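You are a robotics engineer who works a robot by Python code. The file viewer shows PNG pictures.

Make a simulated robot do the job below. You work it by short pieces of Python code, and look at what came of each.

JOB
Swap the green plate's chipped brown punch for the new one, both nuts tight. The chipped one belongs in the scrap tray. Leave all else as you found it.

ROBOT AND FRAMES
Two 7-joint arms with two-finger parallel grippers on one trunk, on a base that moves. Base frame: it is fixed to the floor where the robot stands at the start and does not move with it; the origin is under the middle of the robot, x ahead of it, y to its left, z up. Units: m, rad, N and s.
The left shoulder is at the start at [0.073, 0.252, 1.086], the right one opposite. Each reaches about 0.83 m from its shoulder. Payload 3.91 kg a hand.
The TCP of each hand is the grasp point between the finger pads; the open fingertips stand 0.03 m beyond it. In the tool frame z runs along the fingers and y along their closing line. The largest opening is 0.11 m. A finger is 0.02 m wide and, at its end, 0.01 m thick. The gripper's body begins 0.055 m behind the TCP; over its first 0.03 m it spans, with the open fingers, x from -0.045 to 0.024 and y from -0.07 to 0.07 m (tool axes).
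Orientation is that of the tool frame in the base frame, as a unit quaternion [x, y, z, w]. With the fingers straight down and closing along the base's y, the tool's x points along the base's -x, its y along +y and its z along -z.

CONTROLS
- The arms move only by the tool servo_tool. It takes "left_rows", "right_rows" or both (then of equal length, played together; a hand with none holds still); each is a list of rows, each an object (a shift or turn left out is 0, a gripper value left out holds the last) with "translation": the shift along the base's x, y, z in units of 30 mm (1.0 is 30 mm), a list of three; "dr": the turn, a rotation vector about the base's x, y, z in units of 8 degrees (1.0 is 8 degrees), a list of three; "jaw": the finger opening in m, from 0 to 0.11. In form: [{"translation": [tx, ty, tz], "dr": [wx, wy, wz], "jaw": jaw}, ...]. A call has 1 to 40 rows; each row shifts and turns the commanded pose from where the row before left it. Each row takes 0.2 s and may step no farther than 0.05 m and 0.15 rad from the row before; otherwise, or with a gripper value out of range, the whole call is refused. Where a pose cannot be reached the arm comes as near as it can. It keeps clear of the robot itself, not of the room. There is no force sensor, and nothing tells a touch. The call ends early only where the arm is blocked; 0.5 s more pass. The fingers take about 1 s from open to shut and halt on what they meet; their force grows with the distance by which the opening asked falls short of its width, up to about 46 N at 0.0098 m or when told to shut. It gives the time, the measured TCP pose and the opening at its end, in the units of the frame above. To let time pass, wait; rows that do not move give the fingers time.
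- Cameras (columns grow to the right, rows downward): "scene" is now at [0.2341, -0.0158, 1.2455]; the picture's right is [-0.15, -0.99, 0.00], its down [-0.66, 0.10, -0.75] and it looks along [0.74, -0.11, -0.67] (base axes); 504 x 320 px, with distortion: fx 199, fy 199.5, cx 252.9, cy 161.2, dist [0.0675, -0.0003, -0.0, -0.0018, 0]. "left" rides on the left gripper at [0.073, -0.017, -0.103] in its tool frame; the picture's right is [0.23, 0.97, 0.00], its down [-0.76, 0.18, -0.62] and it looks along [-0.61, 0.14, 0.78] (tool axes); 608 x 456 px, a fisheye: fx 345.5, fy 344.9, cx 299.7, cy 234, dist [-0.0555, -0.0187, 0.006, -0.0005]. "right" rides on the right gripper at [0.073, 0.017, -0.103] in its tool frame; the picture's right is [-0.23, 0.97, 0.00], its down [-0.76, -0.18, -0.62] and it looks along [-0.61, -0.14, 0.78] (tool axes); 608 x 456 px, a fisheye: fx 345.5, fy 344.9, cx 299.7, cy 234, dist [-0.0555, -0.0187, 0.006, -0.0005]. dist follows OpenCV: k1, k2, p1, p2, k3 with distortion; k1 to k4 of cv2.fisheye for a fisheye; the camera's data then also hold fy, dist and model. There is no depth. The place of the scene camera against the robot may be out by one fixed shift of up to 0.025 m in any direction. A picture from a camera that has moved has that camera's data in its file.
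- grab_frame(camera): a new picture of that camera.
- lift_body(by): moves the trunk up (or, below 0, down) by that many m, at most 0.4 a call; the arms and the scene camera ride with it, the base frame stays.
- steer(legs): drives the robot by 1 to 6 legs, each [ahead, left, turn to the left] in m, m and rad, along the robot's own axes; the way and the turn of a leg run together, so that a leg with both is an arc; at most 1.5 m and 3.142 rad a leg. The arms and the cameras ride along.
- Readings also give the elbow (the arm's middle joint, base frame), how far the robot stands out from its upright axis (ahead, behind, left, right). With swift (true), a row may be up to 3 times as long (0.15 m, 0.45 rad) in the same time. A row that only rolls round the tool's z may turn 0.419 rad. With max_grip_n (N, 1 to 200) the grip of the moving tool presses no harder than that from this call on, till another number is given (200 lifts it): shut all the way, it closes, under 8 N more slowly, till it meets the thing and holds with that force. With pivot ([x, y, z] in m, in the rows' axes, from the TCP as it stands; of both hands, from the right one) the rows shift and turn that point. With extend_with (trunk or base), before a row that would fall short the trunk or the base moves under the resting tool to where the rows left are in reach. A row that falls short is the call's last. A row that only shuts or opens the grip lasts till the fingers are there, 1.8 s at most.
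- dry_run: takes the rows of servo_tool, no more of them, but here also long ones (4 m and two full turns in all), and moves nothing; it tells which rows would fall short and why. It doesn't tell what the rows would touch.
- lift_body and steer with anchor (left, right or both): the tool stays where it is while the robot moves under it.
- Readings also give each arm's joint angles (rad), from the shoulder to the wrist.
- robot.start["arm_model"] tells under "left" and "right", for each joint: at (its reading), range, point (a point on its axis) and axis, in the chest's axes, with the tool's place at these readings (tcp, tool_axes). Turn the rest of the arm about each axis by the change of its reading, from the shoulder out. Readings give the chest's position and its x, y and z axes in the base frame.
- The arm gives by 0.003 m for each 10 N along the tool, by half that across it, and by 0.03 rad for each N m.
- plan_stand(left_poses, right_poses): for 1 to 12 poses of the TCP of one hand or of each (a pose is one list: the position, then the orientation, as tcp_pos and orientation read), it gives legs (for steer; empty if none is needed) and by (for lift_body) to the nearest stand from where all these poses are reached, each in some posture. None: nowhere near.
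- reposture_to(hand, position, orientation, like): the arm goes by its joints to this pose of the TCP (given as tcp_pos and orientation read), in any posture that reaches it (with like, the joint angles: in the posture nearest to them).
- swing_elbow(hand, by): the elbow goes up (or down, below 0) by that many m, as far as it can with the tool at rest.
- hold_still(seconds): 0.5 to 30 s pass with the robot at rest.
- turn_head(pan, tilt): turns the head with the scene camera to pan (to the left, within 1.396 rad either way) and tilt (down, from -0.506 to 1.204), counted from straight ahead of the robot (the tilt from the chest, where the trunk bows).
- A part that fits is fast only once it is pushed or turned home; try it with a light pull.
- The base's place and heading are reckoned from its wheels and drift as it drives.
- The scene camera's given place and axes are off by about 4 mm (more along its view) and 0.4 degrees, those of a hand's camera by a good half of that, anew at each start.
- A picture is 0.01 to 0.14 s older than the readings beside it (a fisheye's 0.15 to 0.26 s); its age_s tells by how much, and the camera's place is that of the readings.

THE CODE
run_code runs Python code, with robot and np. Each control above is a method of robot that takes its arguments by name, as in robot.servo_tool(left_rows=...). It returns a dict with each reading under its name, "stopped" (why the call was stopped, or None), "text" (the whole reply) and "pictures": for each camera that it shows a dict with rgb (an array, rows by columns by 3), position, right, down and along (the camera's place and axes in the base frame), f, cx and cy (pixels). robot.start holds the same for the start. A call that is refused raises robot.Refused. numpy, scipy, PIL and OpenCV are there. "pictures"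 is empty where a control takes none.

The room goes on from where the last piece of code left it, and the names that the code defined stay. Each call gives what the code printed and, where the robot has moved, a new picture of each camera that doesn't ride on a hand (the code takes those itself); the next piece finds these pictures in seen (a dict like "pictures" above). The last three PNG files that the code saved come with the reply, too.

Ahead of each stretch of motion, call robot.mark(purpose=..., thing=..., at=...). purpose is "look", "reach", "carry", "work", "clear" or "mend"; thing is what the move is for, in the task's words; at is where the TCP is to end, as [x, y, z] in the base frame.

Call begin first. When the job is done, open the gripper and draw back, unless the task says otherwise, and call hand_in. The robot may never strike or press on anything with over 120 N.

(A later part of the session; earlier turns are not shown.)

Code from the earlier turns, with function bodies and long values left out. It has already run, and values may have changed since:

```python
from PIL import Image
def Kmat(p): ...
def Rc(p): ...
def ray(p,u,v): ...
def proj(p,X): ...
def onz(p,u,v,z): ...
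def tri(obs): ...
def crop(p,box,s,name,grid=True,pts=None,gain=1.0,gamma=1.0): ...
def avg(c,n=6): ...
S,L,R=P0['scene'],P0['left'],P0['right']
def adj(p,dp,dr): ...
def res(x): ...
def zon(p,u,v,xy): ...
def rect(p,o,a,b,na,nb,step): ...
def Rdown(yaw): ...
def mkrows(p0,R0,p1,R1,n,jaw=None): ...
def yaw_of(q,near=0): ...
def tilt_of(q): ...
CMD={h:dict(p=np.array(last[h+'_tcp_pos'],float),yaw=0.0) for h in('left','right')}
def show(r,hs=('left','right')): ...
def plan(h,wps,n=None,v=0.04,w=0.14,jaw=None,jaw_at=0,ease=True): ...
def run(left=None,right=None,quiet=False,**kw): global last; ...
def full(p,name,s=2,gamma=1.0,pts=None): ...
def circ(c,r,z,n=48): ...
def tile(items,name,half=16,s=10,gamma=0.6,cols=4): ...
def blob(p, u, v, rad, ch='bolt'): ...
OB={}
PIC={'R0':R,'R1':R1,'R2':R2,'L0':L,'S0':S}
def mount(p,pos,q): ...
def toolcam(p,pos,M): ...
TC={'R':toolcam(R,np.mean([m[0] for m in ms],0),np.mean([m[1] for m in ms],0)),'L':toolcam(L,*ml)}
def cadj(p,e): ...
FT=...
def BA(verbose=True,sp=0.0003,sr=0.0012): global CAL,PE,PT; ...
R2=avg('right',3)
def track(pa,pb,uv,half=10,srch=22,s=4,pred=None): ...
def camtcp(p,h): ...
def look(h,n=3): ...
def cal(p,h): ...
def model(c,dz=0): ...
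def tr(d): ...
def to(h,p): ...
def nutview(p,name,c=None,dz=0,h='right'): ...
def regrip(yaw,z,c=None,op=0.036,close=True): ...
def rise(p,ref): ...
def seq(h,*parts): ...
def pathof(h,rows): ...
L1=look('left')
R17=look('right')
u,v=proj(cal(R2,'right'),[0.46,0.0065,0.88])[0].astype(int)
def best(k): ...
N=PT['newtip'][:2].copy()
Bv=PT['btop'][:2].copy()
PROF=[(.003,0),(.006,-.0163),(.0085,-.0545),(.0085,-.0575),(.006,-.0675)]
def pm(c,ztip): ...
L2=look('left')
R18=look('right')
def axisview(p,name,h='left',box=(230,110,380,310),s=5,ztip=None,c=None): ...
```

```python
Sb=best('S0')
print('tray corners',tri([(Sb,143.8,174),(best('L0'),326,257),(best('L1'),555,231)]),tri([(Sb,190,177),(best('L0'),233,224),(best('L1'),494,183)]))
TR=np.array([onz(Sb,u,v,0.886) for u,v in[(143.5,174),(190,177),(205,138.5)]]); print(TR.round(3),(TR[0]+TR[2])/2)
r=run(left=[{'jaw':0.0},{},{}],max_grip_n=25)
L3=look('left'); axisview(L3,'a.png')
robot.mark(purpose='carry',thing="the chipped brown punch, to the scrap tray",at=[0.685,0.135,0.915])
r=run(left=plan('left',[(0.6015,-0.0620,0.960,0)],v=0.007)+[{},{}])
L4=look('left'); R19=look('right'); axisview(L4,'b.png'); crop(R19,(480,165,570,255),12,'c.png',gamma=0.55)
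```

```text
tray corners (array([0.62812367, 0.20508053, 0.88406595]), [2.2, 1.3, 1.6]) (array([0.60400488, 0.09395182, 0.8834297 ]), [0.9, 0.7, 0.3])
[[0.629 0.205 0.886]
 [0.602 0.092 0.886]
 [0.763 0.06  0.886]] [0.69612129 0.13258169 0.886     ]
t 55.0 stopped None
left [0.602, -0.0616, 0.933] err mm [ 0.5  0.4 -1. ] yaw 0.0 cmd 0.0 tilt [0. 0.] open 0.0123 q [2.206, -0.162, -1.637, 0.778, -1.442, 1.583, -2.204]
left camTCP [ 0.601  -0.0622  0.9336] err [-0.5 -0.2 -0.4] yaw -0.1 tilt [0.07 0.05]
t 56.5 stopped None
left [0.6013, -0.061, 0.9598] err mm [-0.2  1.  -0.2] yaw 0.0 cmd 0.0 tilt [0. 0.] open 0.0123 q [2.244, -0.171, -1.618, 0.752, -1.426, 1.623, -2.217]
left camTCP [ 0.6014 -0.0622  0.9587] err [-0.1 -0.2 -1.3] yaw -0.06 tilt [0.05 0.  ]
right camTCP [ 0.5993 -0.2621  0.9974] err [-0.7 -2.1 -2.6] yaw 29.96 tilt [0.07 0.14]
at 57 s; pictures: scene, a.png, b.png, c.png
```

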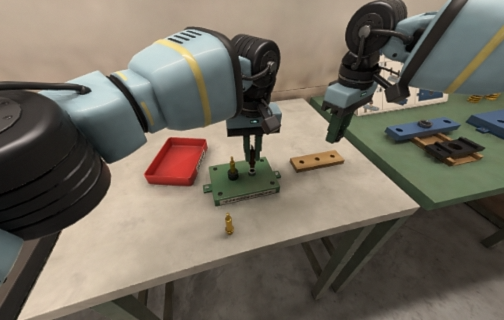

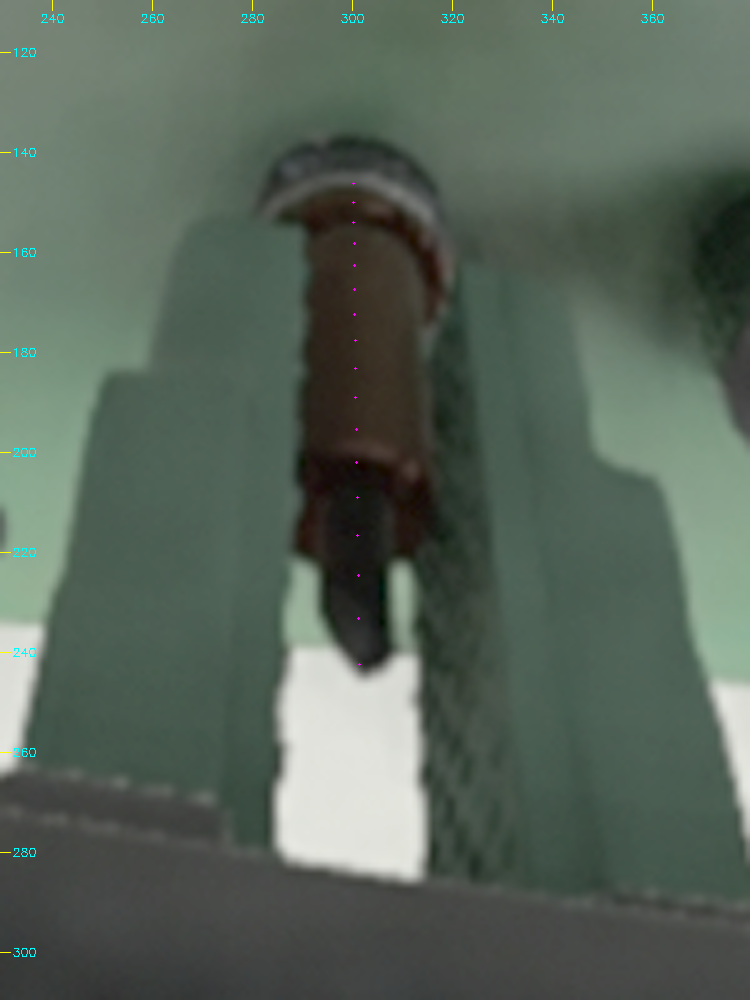

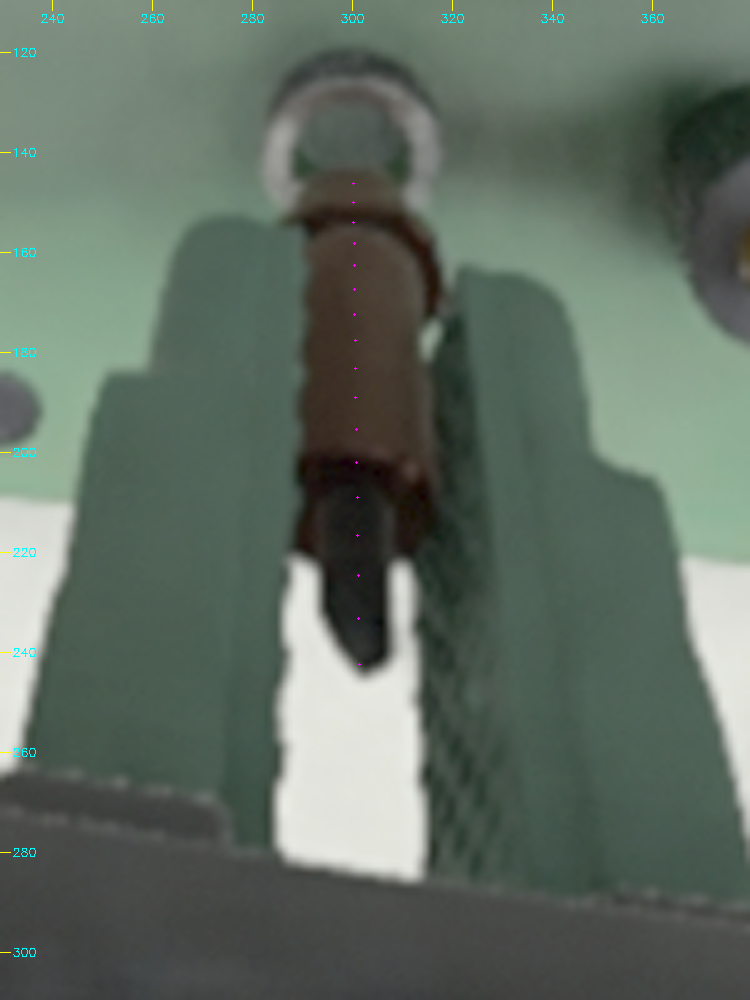

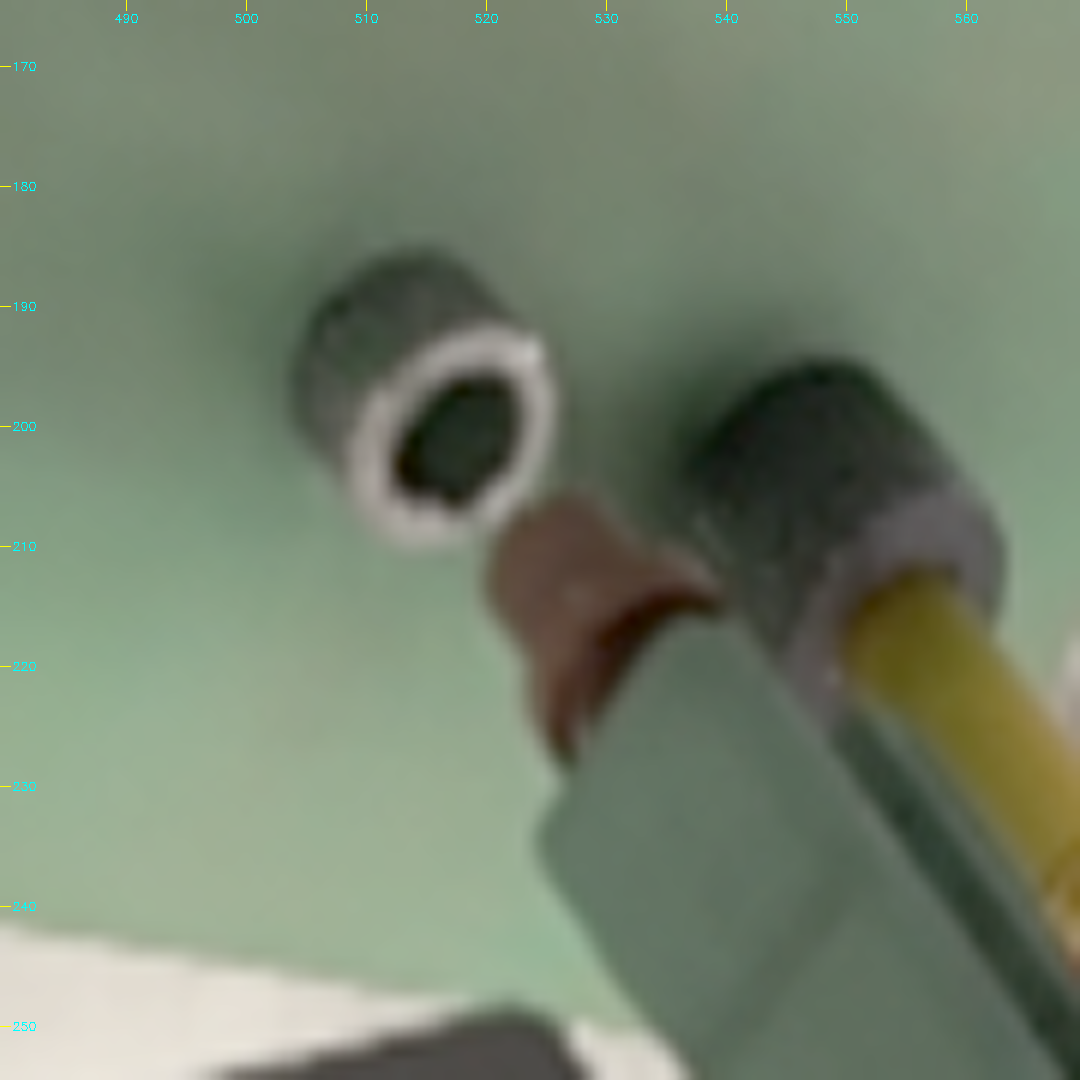

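```python
T=(0.692,0.134)
robot.mark(purpose='carry',thing="the chipped brown punch, to the scrap tray",at=[*T,0.911])
rows=seq('left',([(0.604,-0.061,0.995,0),(0.635,-0.01,1.015,0),(0.683,0.115,0.995,0),(*T,0.95,0),(*T,0.922,0)],dict(v=0.038)),([(*T,0.911,0)],dict(n=2,ease=False)))
np.set_printoptions(suppress=True)
print(pathof('left',rows).round(3))
r=run(left=rows+[{},{}])
L5=look('left'); R20=look('right'); full(L5,'a.png',gamma=0.7)
Sx=avg('scene'); crop(Sx,(130,110,250,220),8,'b.png',gamma=0.7)
```

```text
[[ 0.602 -0.062  0.977]
 [ 0.607 -0.057  1.001]
 [ 0.627 -0.024  1.014]
 [ 0.644  0.01   1.014]
 [ 0.658  0.048  1.011]
 [ 0.671  0.084  1.005]
 [ 0.682  0.112  0.997]
 [ 0.69   0.13   0.97 ]
 [ 0.692  0.134  0.937]
 [ 0.692  0.134  0.922]
 [ 0.692  0.134  0.917]
 [ 0.692  0.134  0.911]]
t 59.4 stopped None
left [0.693, 0.1344, 0.9113] err mm [1.  0.4 0.3] yaw 0.11 cmd 0.0 tilt [ 0.23 -0.11] open 0.0123 q [2.15, 0.099, -1.639, 0.599, -1.494, 1.567, -2.644]
left camTCP [0.6913 0.1326 0.9109] err [-0.7 -1.4 -0.1] yaw -0.13 tilt [ 0.29 -0.1 ]
right camTCP [ 0.599  -0.2622  0.9977] err [-1.  -2.2 -2.3] yaw 29.96 tilt [0.09 0.15]
at 59 s; pictures: scene, a.png, b.png
```

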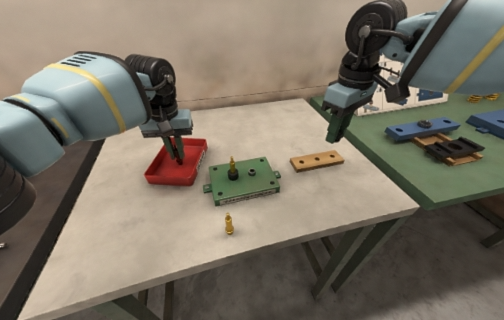

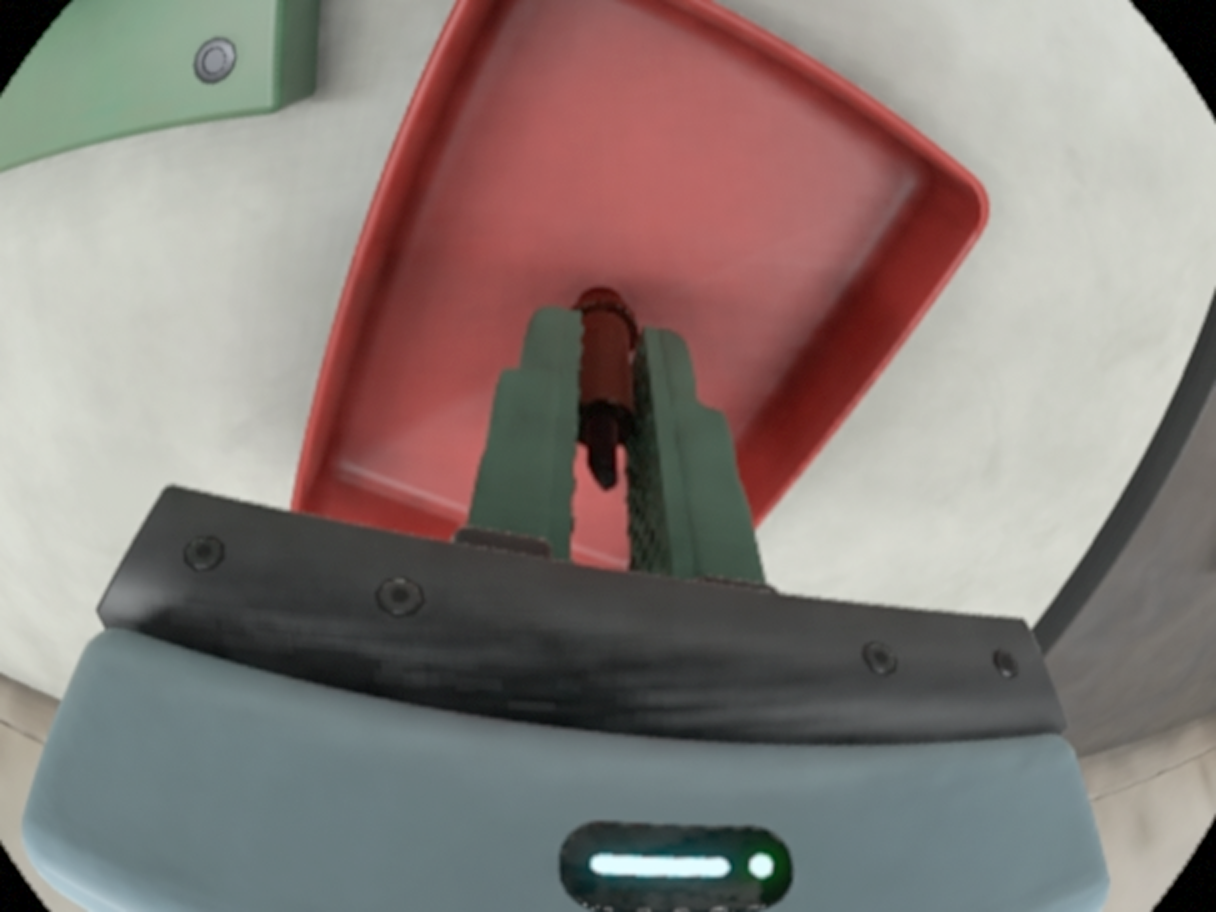

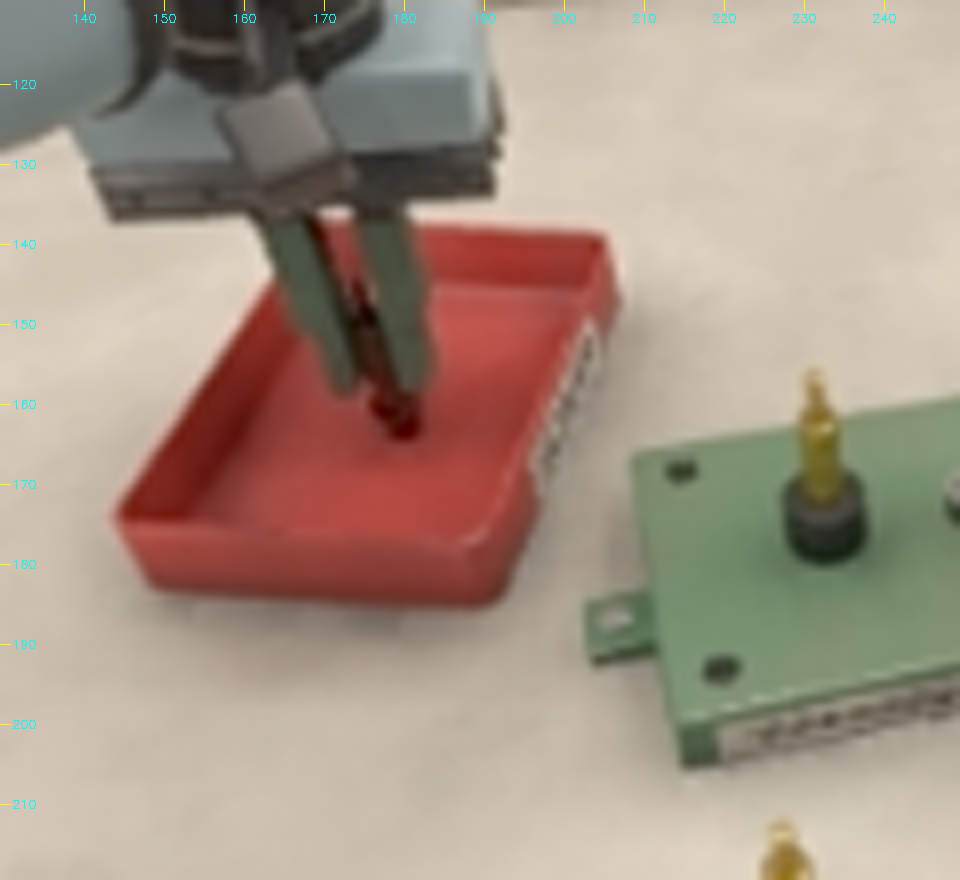

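```python
robot.mark(purpose='clear',thing="the chipped brown punch",at=[*T,0.965])
r=run(left=[dict(jaw=0.034,translation=tr([0,0,-0.0005])),{}],quiet=True)
rows=plan('left',[(*T,0.955,0),(0.66,0.12,0.985,0),(0.49,0.022,0.985,0),(*N,0.960,0)],v=0.04)
print(pathof('left',rows).round(3))
print(robot.dry_run(left_rows=rows+[{'translation':tr([0,0,-0.05])}])['text'])
robot.mark(purpose='reach',thing="the new punch",at=[*N,0.9075])
r=run(left=rows+[{},{}])
L6=look('left'); axisview(L6,'a.png',ztip=PT['newtip'][2],c=N,box=(240,90,360,230),s=8); full(L6,'b.png',gamma=0.8)
```

```text
[[0.692 0.134 0.928]
 [0.691 0.134 0.959]
 [0.662 0.121 0.985]
 [0.631 0.105 0.985]
 [0.597 0.086 0.985]
 [0.562 0.065 0.985]
 [0.528 0.044 0.985]
 [0.496 0.025 0.985]
 [0.47  0.012 0.972]
 [0.46  0.006 0.96 ]]
every row is in reach
t 62.8 stopped None
left [0.4572, 0.0062, 0.9585] err mm [-2.7  0.1 -1.5] yaw 0.11 cmd 0.0 tilt [ 0.23 -0.11] open 0.0344 q [2.3, 0.264, -1.607, 1.738, -1.389, 1.553, -1.672]
left camTCP [0.4572 0.006  0.9575] err [-2.6 -0.1 -2.5] yaw -0.13 tilt [ 0.34 -0.03]
at 63 s; pictures: scene, a.png, b.png
```

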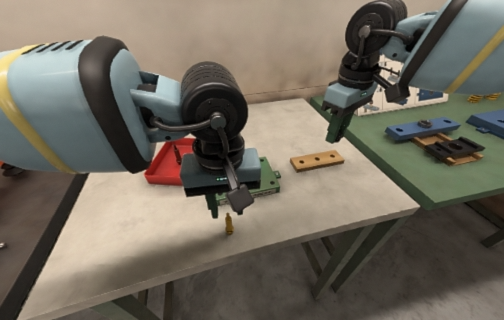

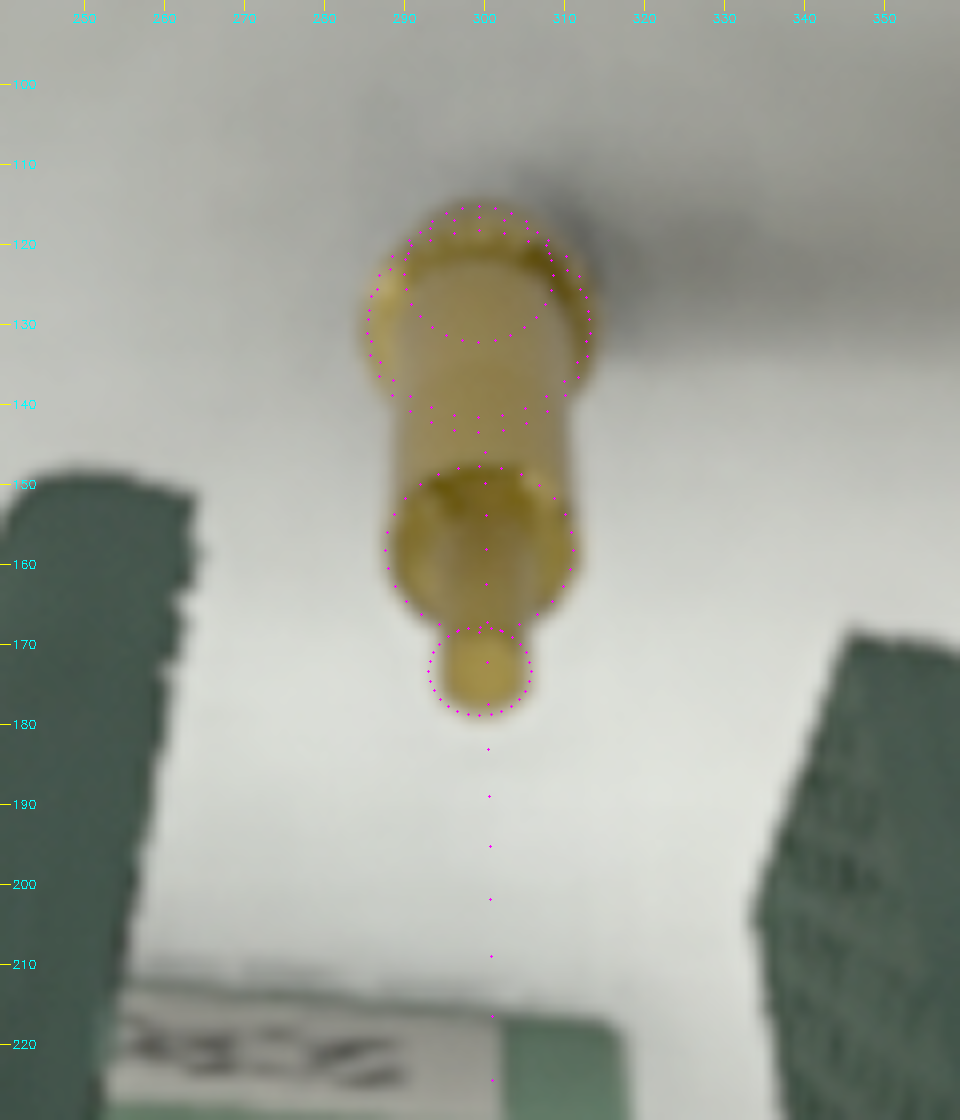

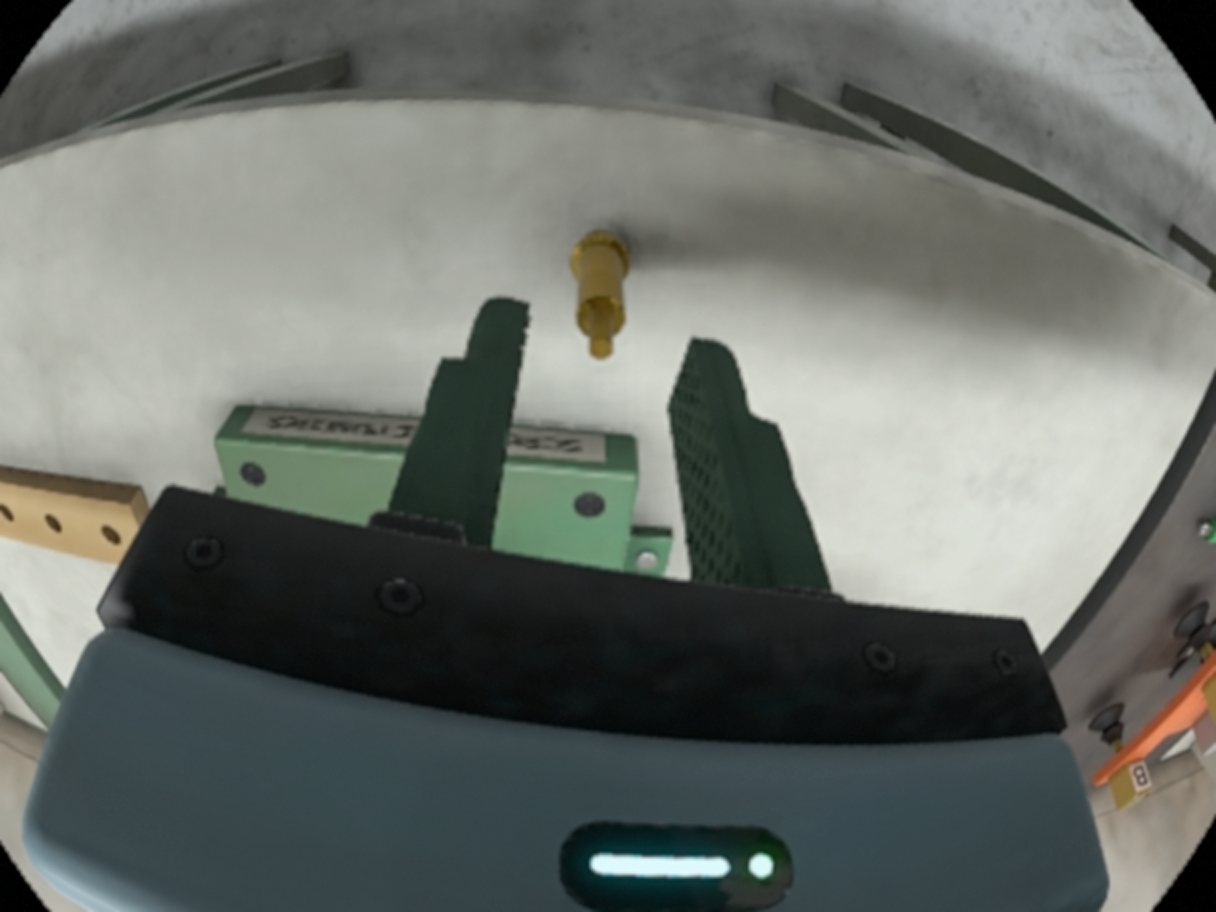

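```python
r=run(left=plan('left',[(N[0]+0.0018,N[1]+0.0002,0.9085,0)],v=0.02,jaw=0.026)+[{},{}])
L7=look('left'); axisview(L7,'a.png',ztip=PT['newtip'][2],c=N); axisview(L2,'b.png',ztip=0.9453,c=Bv)
```

```text
t 64.1 stopped None
left [0.4606, 0.0063, 0.908] err mm [-1.1  0.  -0.5] yaw 0.11 cmd 0.0 tilt [ 0.23 -0.11] open 0.0261 q [2.218, 0.26, -1.663, 1.744, -1.478, 1.489, -1.667]
left camTCP [0.4616 0.0053 0.906 ] err [-0.1 -1.  -2.5] yaw -0.09 tilt [ 0.3  -0.11]
at 64 s; pictures: scene, a.png, b.png
```

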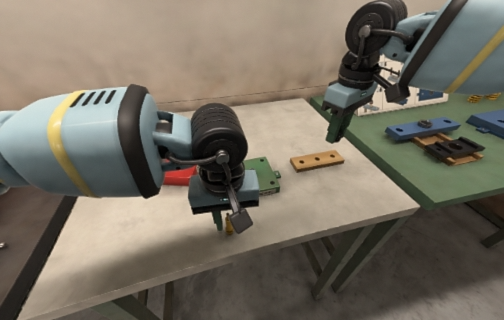

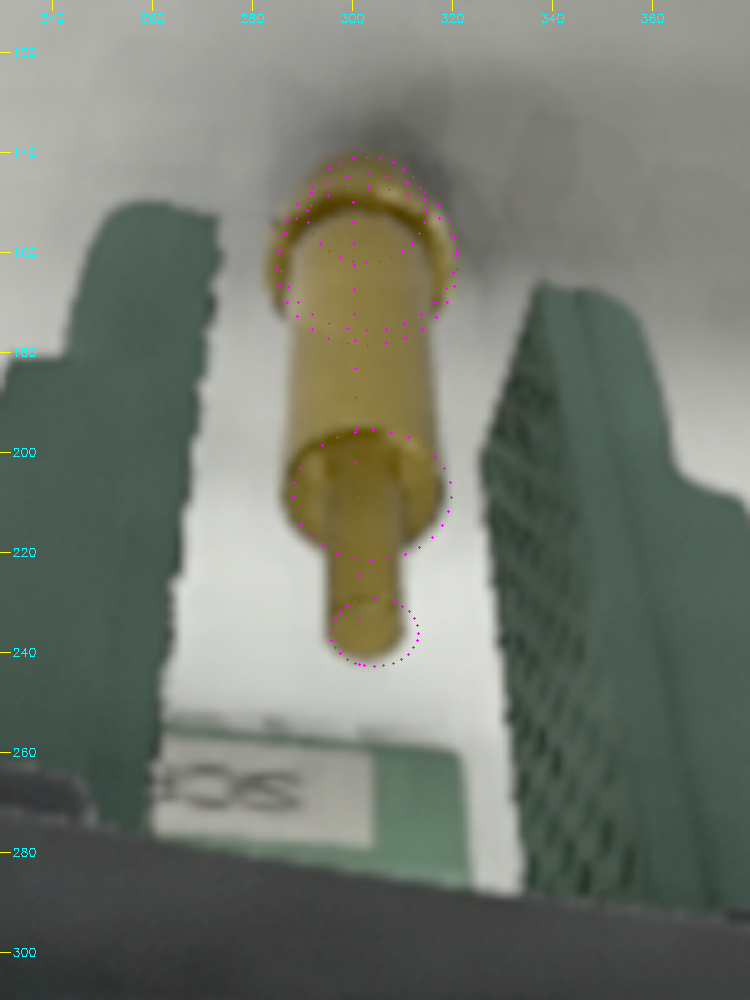

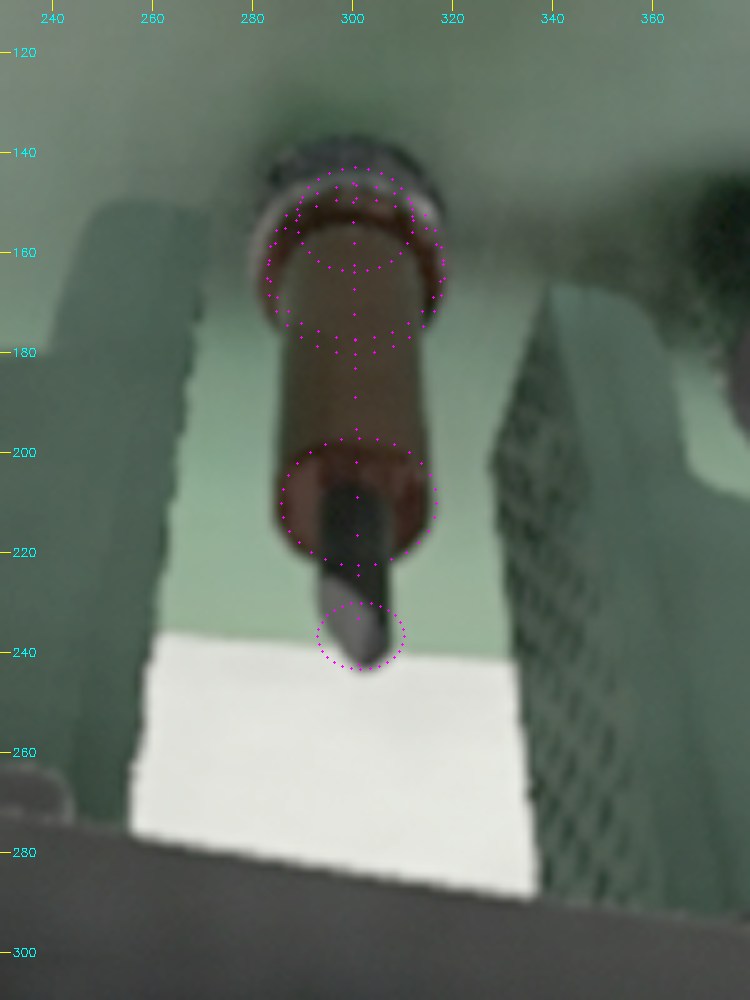

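```python
r=run(left=[{'translation':tr([-0.0008,0.0005,0]),'jaw':0.017},{'jaw':0.0},{}],max_grip_n=25)
assert 0.009<r['left_opening']<0.015
L8=look('left'); axisview(L8,'a.png')
robot.mark(purpose='carry',thing="the new punch, into the plate's boss",at=[0.6015,-0.062,0.9335])
x0,y0,_=CMD['left']['p']
rows=seq('left',([(x0+0.002,y0-0.001,0.935,0),(0.485,-0.015,0.965,0),(0.55,-0.057,0.972,0),(0.6010,-0.0620,0.964,0)],dict(v=0.03)),([(0.6018,-0.0620,0.952,0)],dict(n=2,ease=False)))
print(pathof('left',rows).round(3))
r=run(left=rows+[{},{},{}])
L9=look('left'); R21=look('right'); axisview(L9,'b.png',box=(260,105,345,200),s=11); crop(R21,(490,175,550,235),16,'c.png',gamma=0.55)
```

```text
t 65.5 stopped None
left [0.4597, 0.0085, 0.907] err mm [-1.2  1.7 -1.5] yaw 0.11 cmd 0.0 tilt [ 0.23 -0.11] open 0.0122 q [2.22, 0.264, -1.662, 1.749, -1.478, 1.491, -1.665]
left camTCP [0.4607 0.0068 0.9077] err [-0.1  0.  -0.8] yaw -0.06 tilt [ 0.34 -0.09]
[[ 0.461  0.007  0.921]
 [ 0.467  0.002  0.946]
 [ 0.485 -0.015  0.965]
 [ 0.507 -0.034  0.969]
 [ 0.534 -0.052  0.972]
 [ 0.562 -0.059  0.971]
 [ 0.589 -0.062  0.967]
 [ 0.601 -0.062  0.964]
 [ 0.601 -0.062  0.958]
 [ 0.602 -0.062  0.952]]
t 68.3 stopped None
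left [0.5996, -0.0602, 0.9519] err mm [-2.2  1.8 -0.1] yaw 0.0 cmd 0.0 tilt [ 0.23 -0.11] open 0.0122 q [2.232, -0.159, -1.611, 0.778, -1.445, 1.614, -2.204]
left camTCP [ 0.6021 -0.061   0.952 ] err [ 0.3  1.  -0. ] yaw -0.1 tilt [0.31 0.01]
right camTCP [ 0.5994 -0.2622  0.997 ] err [-0.6 -2.2 -3. ] yaw 29.96 tilt [0.07 0.14]
at 68 s; pictures: scene, a.png, b.png, c.png
```

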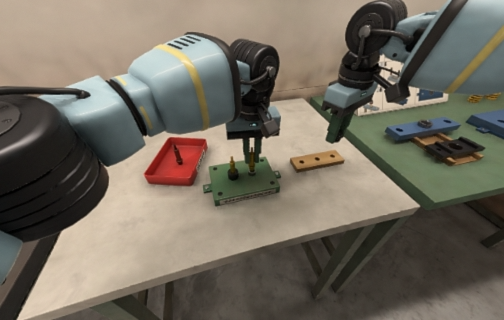

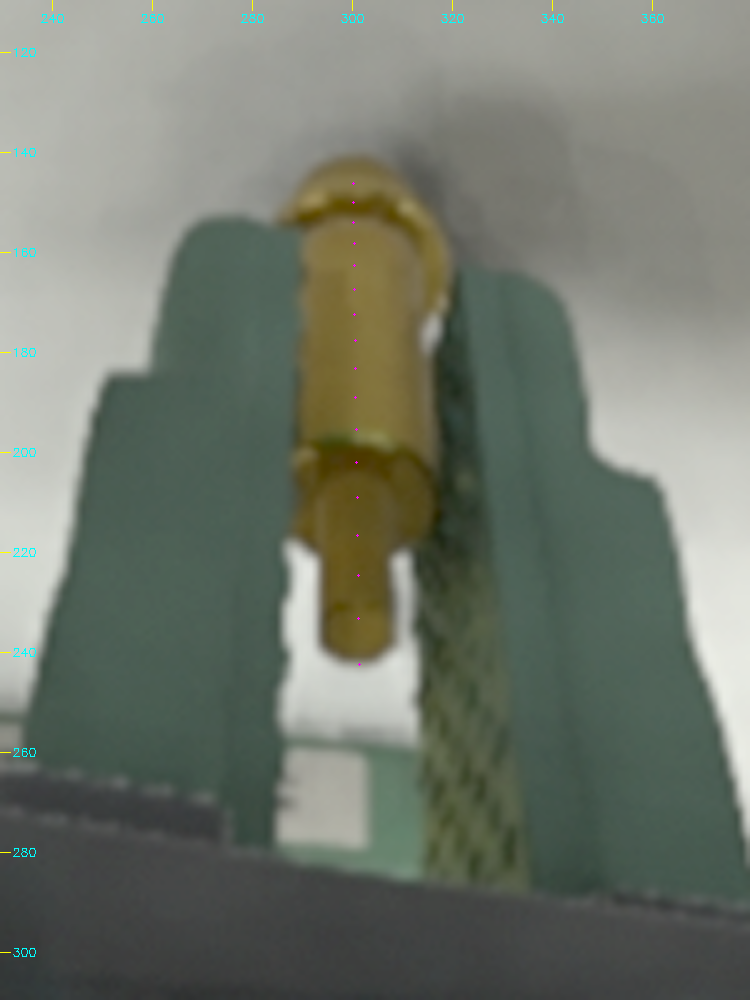

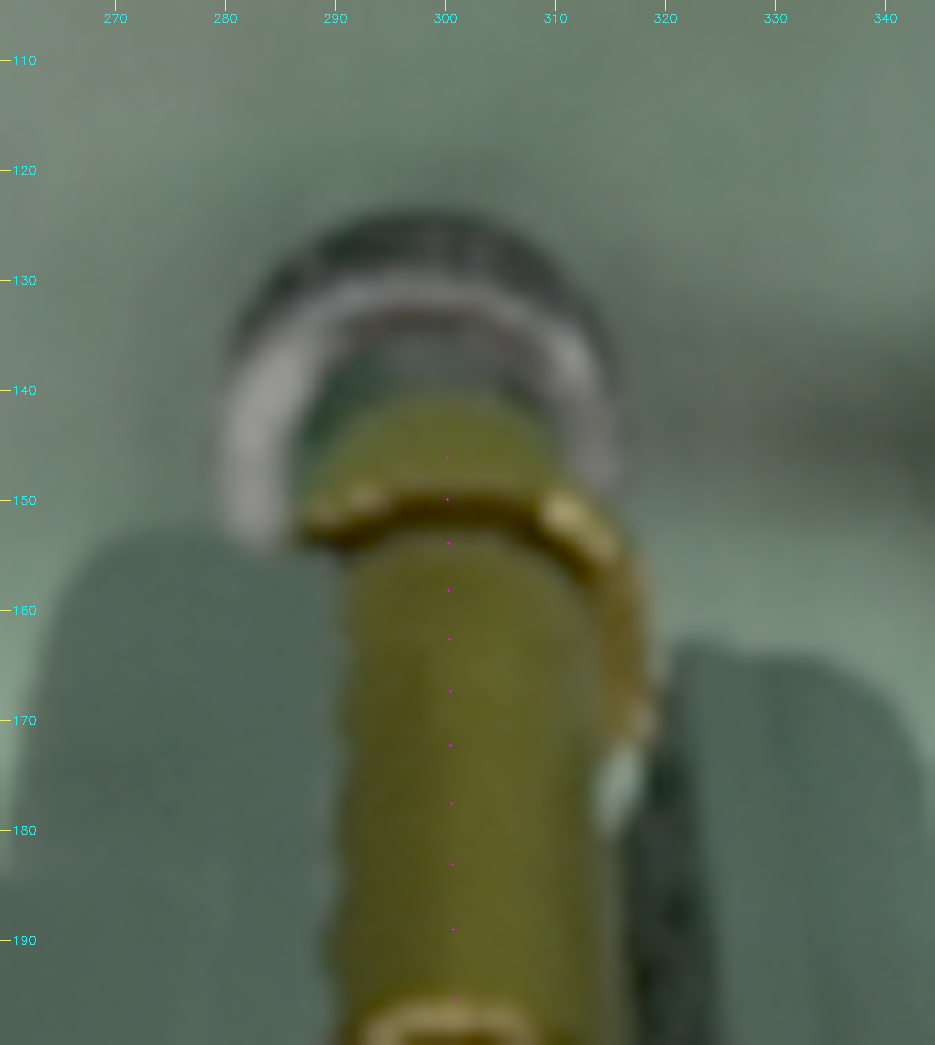

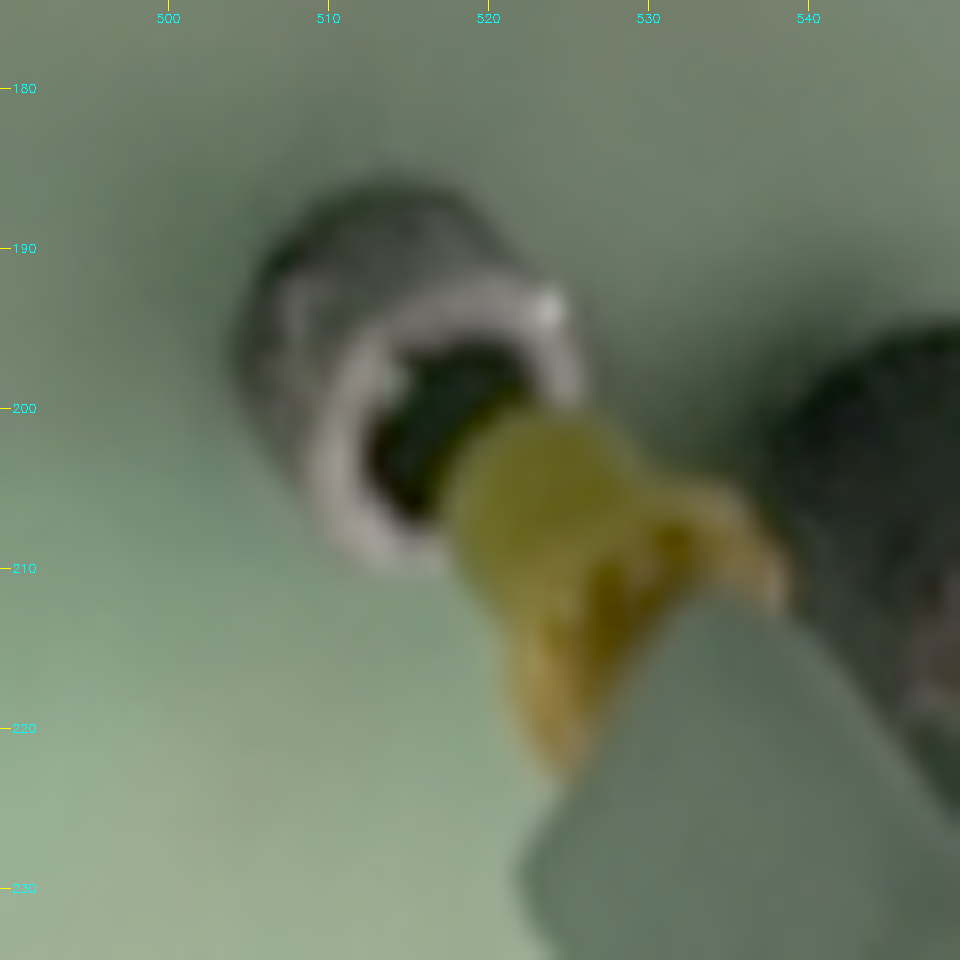

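```python
BT=np.r_[Bv,0.8878]
def local(p,h,uv,X=BT):
    """shift the camera across its ray so that X falls on uv"""
    q=cal(p,h); o,d=ray(q,*uv); e=(X-o)-d*((X-o)@d); return adj(q,e,np.zeros(3))
l9=local(L9,'left',(297.7,145.9)); r21=local(R21,'right',(517.2,201.0))
Xf,e=tri([(l9,300.3,151.2),(r21,522.0,205.4)]); print('foot - boss mm',((Xf-BT)*1000).round(2),e)
ring=np.vstack([circ(Bv,.0095,BT[2]),circ(Bv,.0064,BT[2]),circ(Bv,.0095,.8762)])
foot=np.vstack([circ(Xf,.006,Xf[2]),circ(Xf,.0087,Xf[2]+.0105),circ(Xf,.0087,Xf[2]+.0135)])
crop(L9,(270,115,330,185),15,'a.png',gamma=0.55,pts=proj(l9,np.vstack([ring,foot])))
crop(R21,(498,180,545,228),20,'b.png',gamma=0.55,pts=proj(r21,np.vstack([ring,foot])))
l4=local(L4,'left',(299.7,140.8)); r19=local(R19,'right',(517.1,201.0))
Xo,e=tri([(l4,300.2,153.7),(r19,524.9,211.2)]); print('old foot - boss mm',((Xo-BT)*1000).round(2),e)
foot=np.vstack([circ(Xo,.006,Xo[2]),circ(Xo,.0087,Xo[2]+.0105),circ(Xo,.0087,Xo[2]+.0135)])
crop(L4,(270,112,330,182),8,'t1.png',gamma=0.55,pts=proj(l4,np.vstack([ring,foot])))
crop(R19,(498,180,545,236),10,'t2.png',gamma=0.55,pts=proj(r19,np.vstack([ring,foot])))
Image.fromarray(np.hstack([np.array(Image.open('t1.png')),np.array(Image.open('t2.png'))])).save('c.png')
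import os; os.remove('t1.png'); os.remove('t2.png')
```

```text
foot - boss mm [-0.56  1.27  7.07] [0.1, 0.1]
old foot - boss mm [ 0.49  0.36 15.03] [0.3, 0.3]
at 68 s; pictures: a.png, b.png, c.png
```

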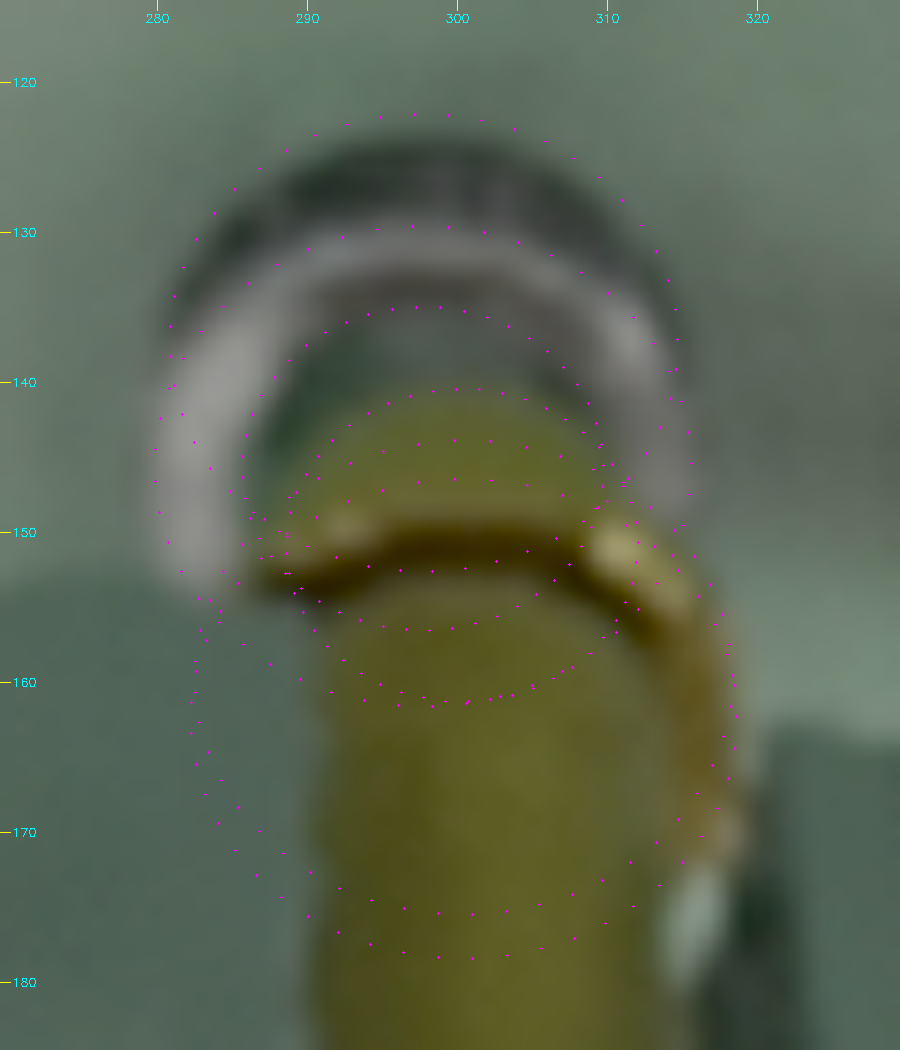

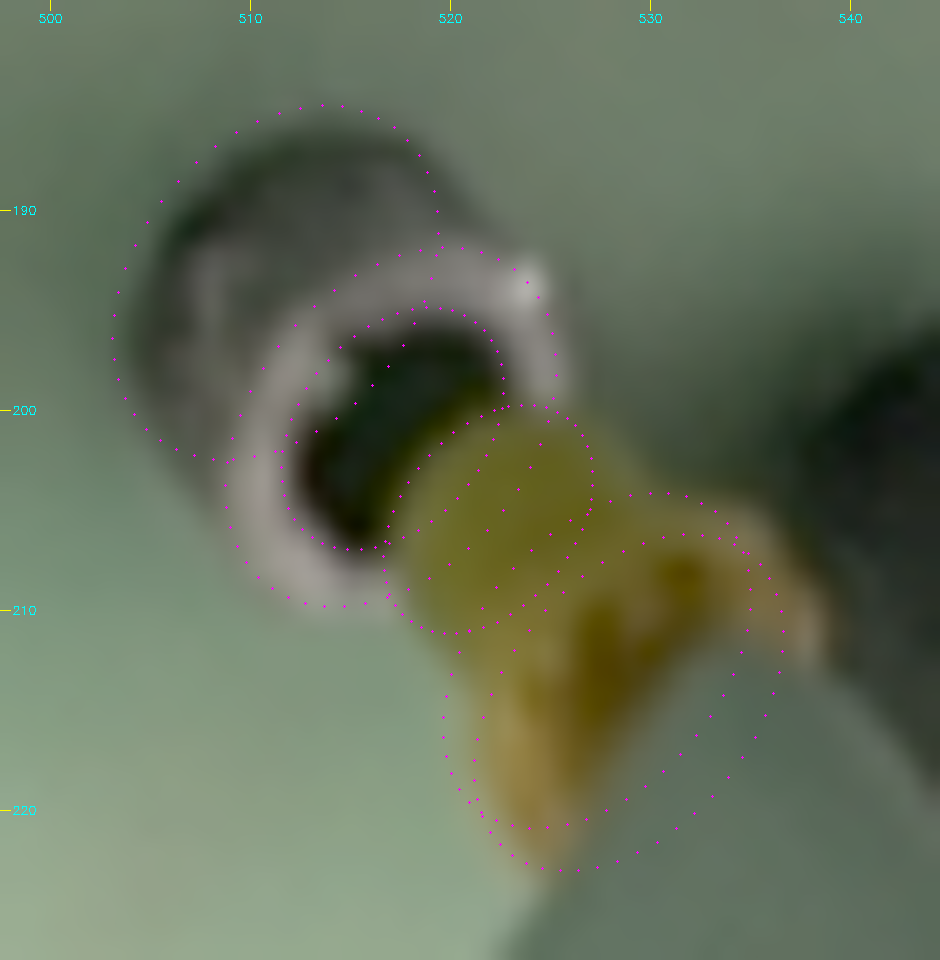

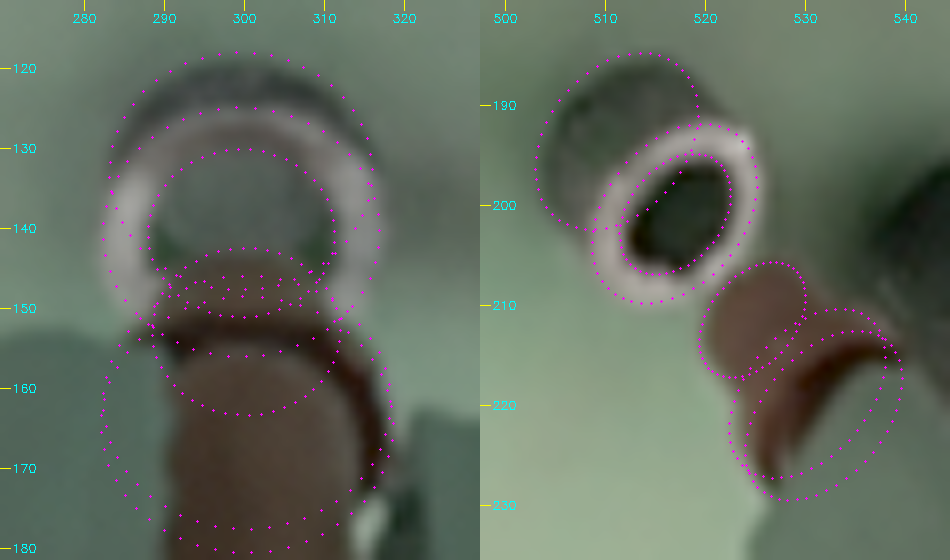

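```python
r=run(left=[{'translation':tr([0.0005,-0.0009,-0.003])},{'translation':tr([0.0002,-0.0003,-0.002])},{},{}])
L10=look('left'); R22=look('right')
ub,c1=track(L9,L10,(290,136),half=9,srch=10,s=8); print('boss in left',np.array(ub)-(290,136),c1)
ub2,c2=track(L9,L10,(305,133),half=7,srch=10,s=8); print('boss in left',np.array(ub2)-(305,133),c2)
ur,c3=track(R21,R22,(510,194),half=8,srch=6,s=8); print('boss in right',np.array(ur)-(510,194),c3)
uf,c4=track(R21,R22,(528,213),half=8,srch=10,s=8); print('punch in right',np.array(uf)-(528,213),c4)
bl=np.array((297.7,145.9))+(np.array(ub)-(290,136)+np.array(ub2)-(305,133))/2
l10=local(L10,'left',bl); r22=local(R22,'right',np.array((517.2,201.0))+np.array(ur)-(510,194))
Xf,e=tri([(l10,300.3,151.2),(r22,*(np.array((522.0,205.4))+np.array(uf)-(528,213)))]); print('foot - boss mm',((Xf-BT)*1000).round(2),e)
foot=np.vstack([circ(Xf,.006,Xf[2])])
crop(L10,(270,115,330,185),15,'a.png',gamma=0.55,pts=proj(l10,np.vstack([ring[:96],foot])))
crop(R22,(498,180,545,228),20,'b.png',gamma=0.55,pts=proj(r22,np.vstack([ring[:96],foot])))
```

```text
t 69.2 stopped None
left [0.6016, -0.0614, 0.9462] err mm [-0.9  1.8 -0.8] yaw 0.11 cmd 0.0 tilt [ 0.23 -0.11] open 0.0122 q [2.222, -0.168, -1.614, 0.764, -1.449, 1.606, -2.21]
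left camTCP [ 0.6026 -0.0638  0.9456] err [ 0.1 -0.6 -1.4] yaw -0.04 tilt [ 0.27 -0.06]
right camTCP [ 0.5994 -0.2621  0.997 ] err [-0.6 -2.1 -3. ] yaw 29.96 tilt [0.07 0.15]
boss in left [1.5  3.25] 0.748
boss in left [4.5 2.5] 0.861
boss in right [-0.5   -0.125] 0.813
punch in right [-4.75  -2.875] 0.943
foot - boss mm [ 0.58 -0.08  1.82] [0.0, 0.0]
at 69 s; pictures: scene, a.png, b.png
```

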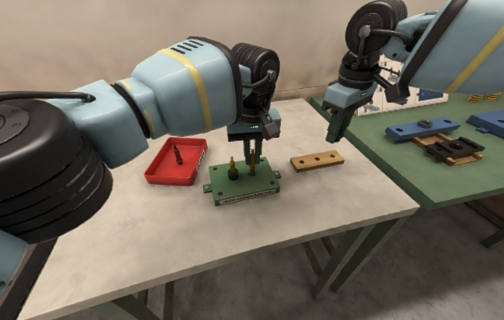

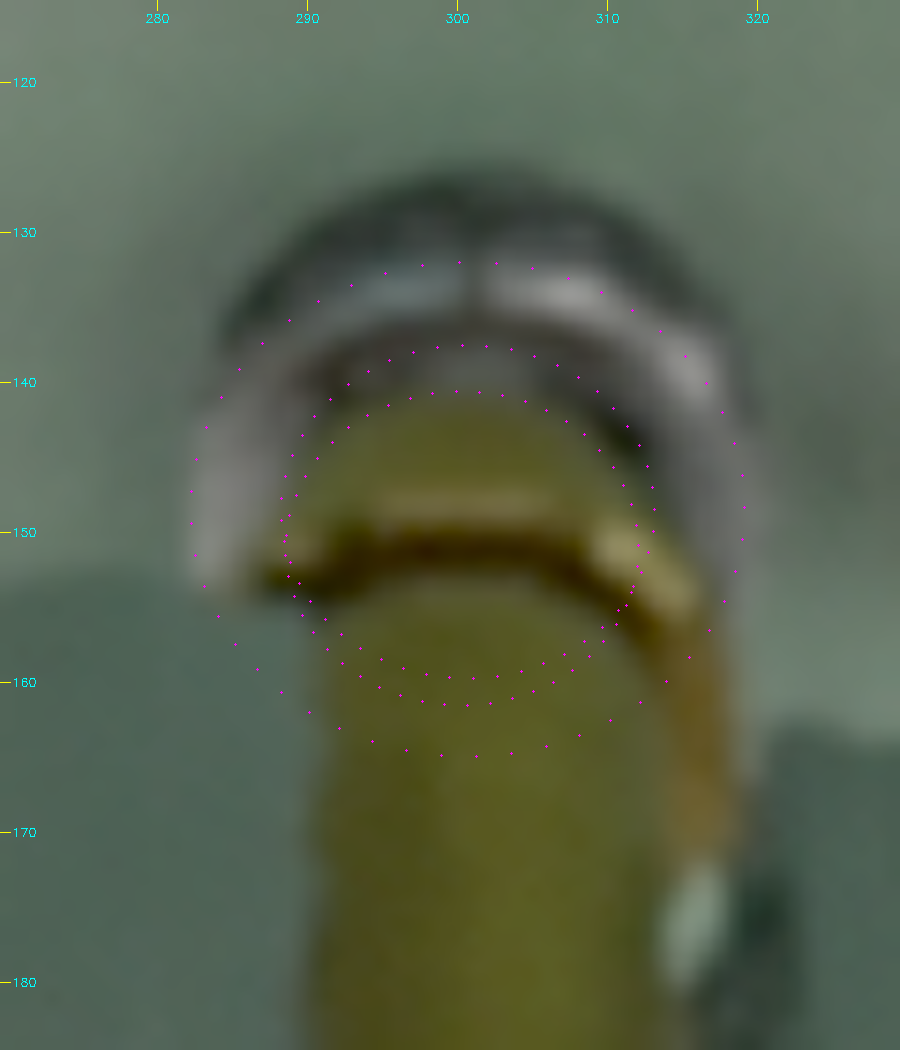

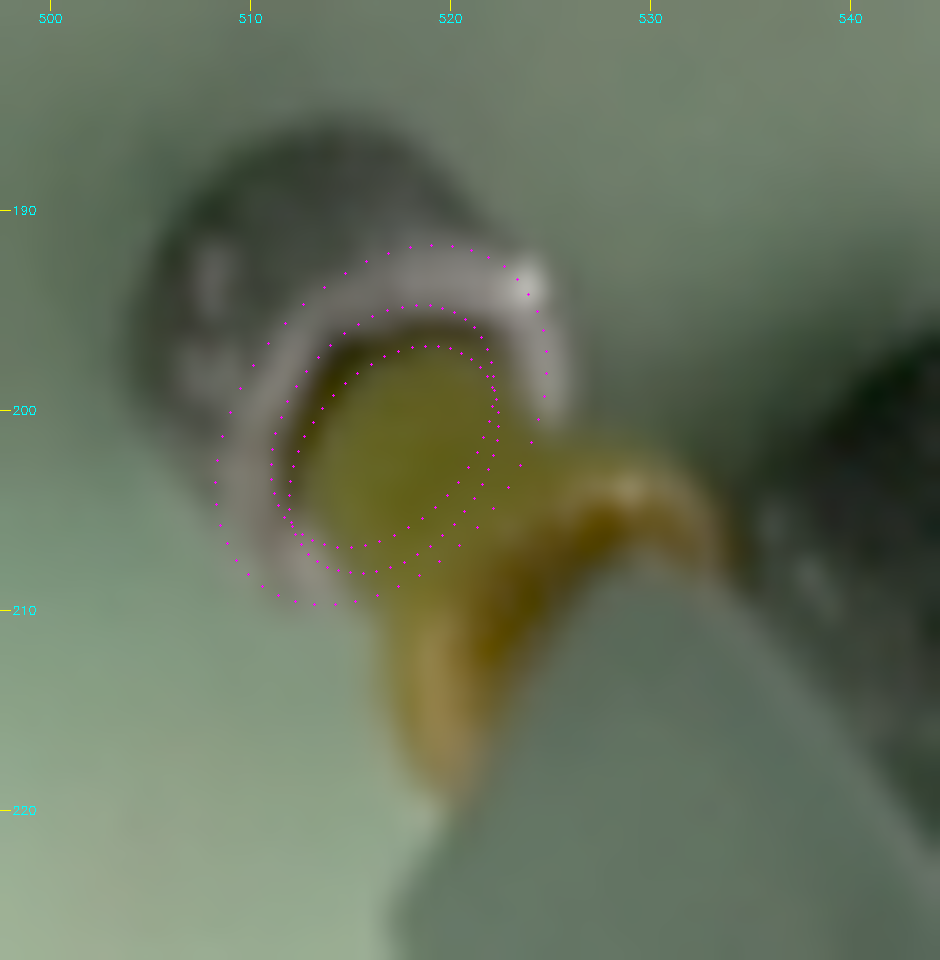

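```python
r=run(left=[{'translation':tr([-0.0004,0.0001,-0.002])},{'translation':tr([0,0,-0.002])},{'translation':tr([0,0,-0.002])},{},{}])
L11=look('left'); R23=look('right')
uf,c4=track(R21,R23,(528,213),half=8,srch=14,s=8); print('punch in right',np.array(uf)-(528,213),c4)
crop(L11,(270,115,330,185),15,'a.png',gamma=0.55)
crop(R23,(498,180,545,228),20,'b.png',gamma=0.55)
```

```text
t 70.3 stopped None
left [0.6016, -0.0621, 0.9421] err mm [-0.5  1.   1.1] yaw 0.0 cmd 0.0 tilt [ 0.23 -0.11] open 0.0122 q [2.213, -0.164, -1.62, 0.775, -1.454, 1.597, -2.204]
left camTCP [ 0.6008 -0.0637  0.9405] err [-1.3 -0.6 -0.5] yaw -0.08 tilt [ 0.3  -0.08]
right camTCP [ 0.5994 -0.2621  0.997 ] err [-0.6 -2.1 -3. ] yaw 29.96 tilt [0.07 0.14]
punch in right [-7.25 -7.  ] 0.853
at 70 s; pictures: scene, a.png, b.png
```

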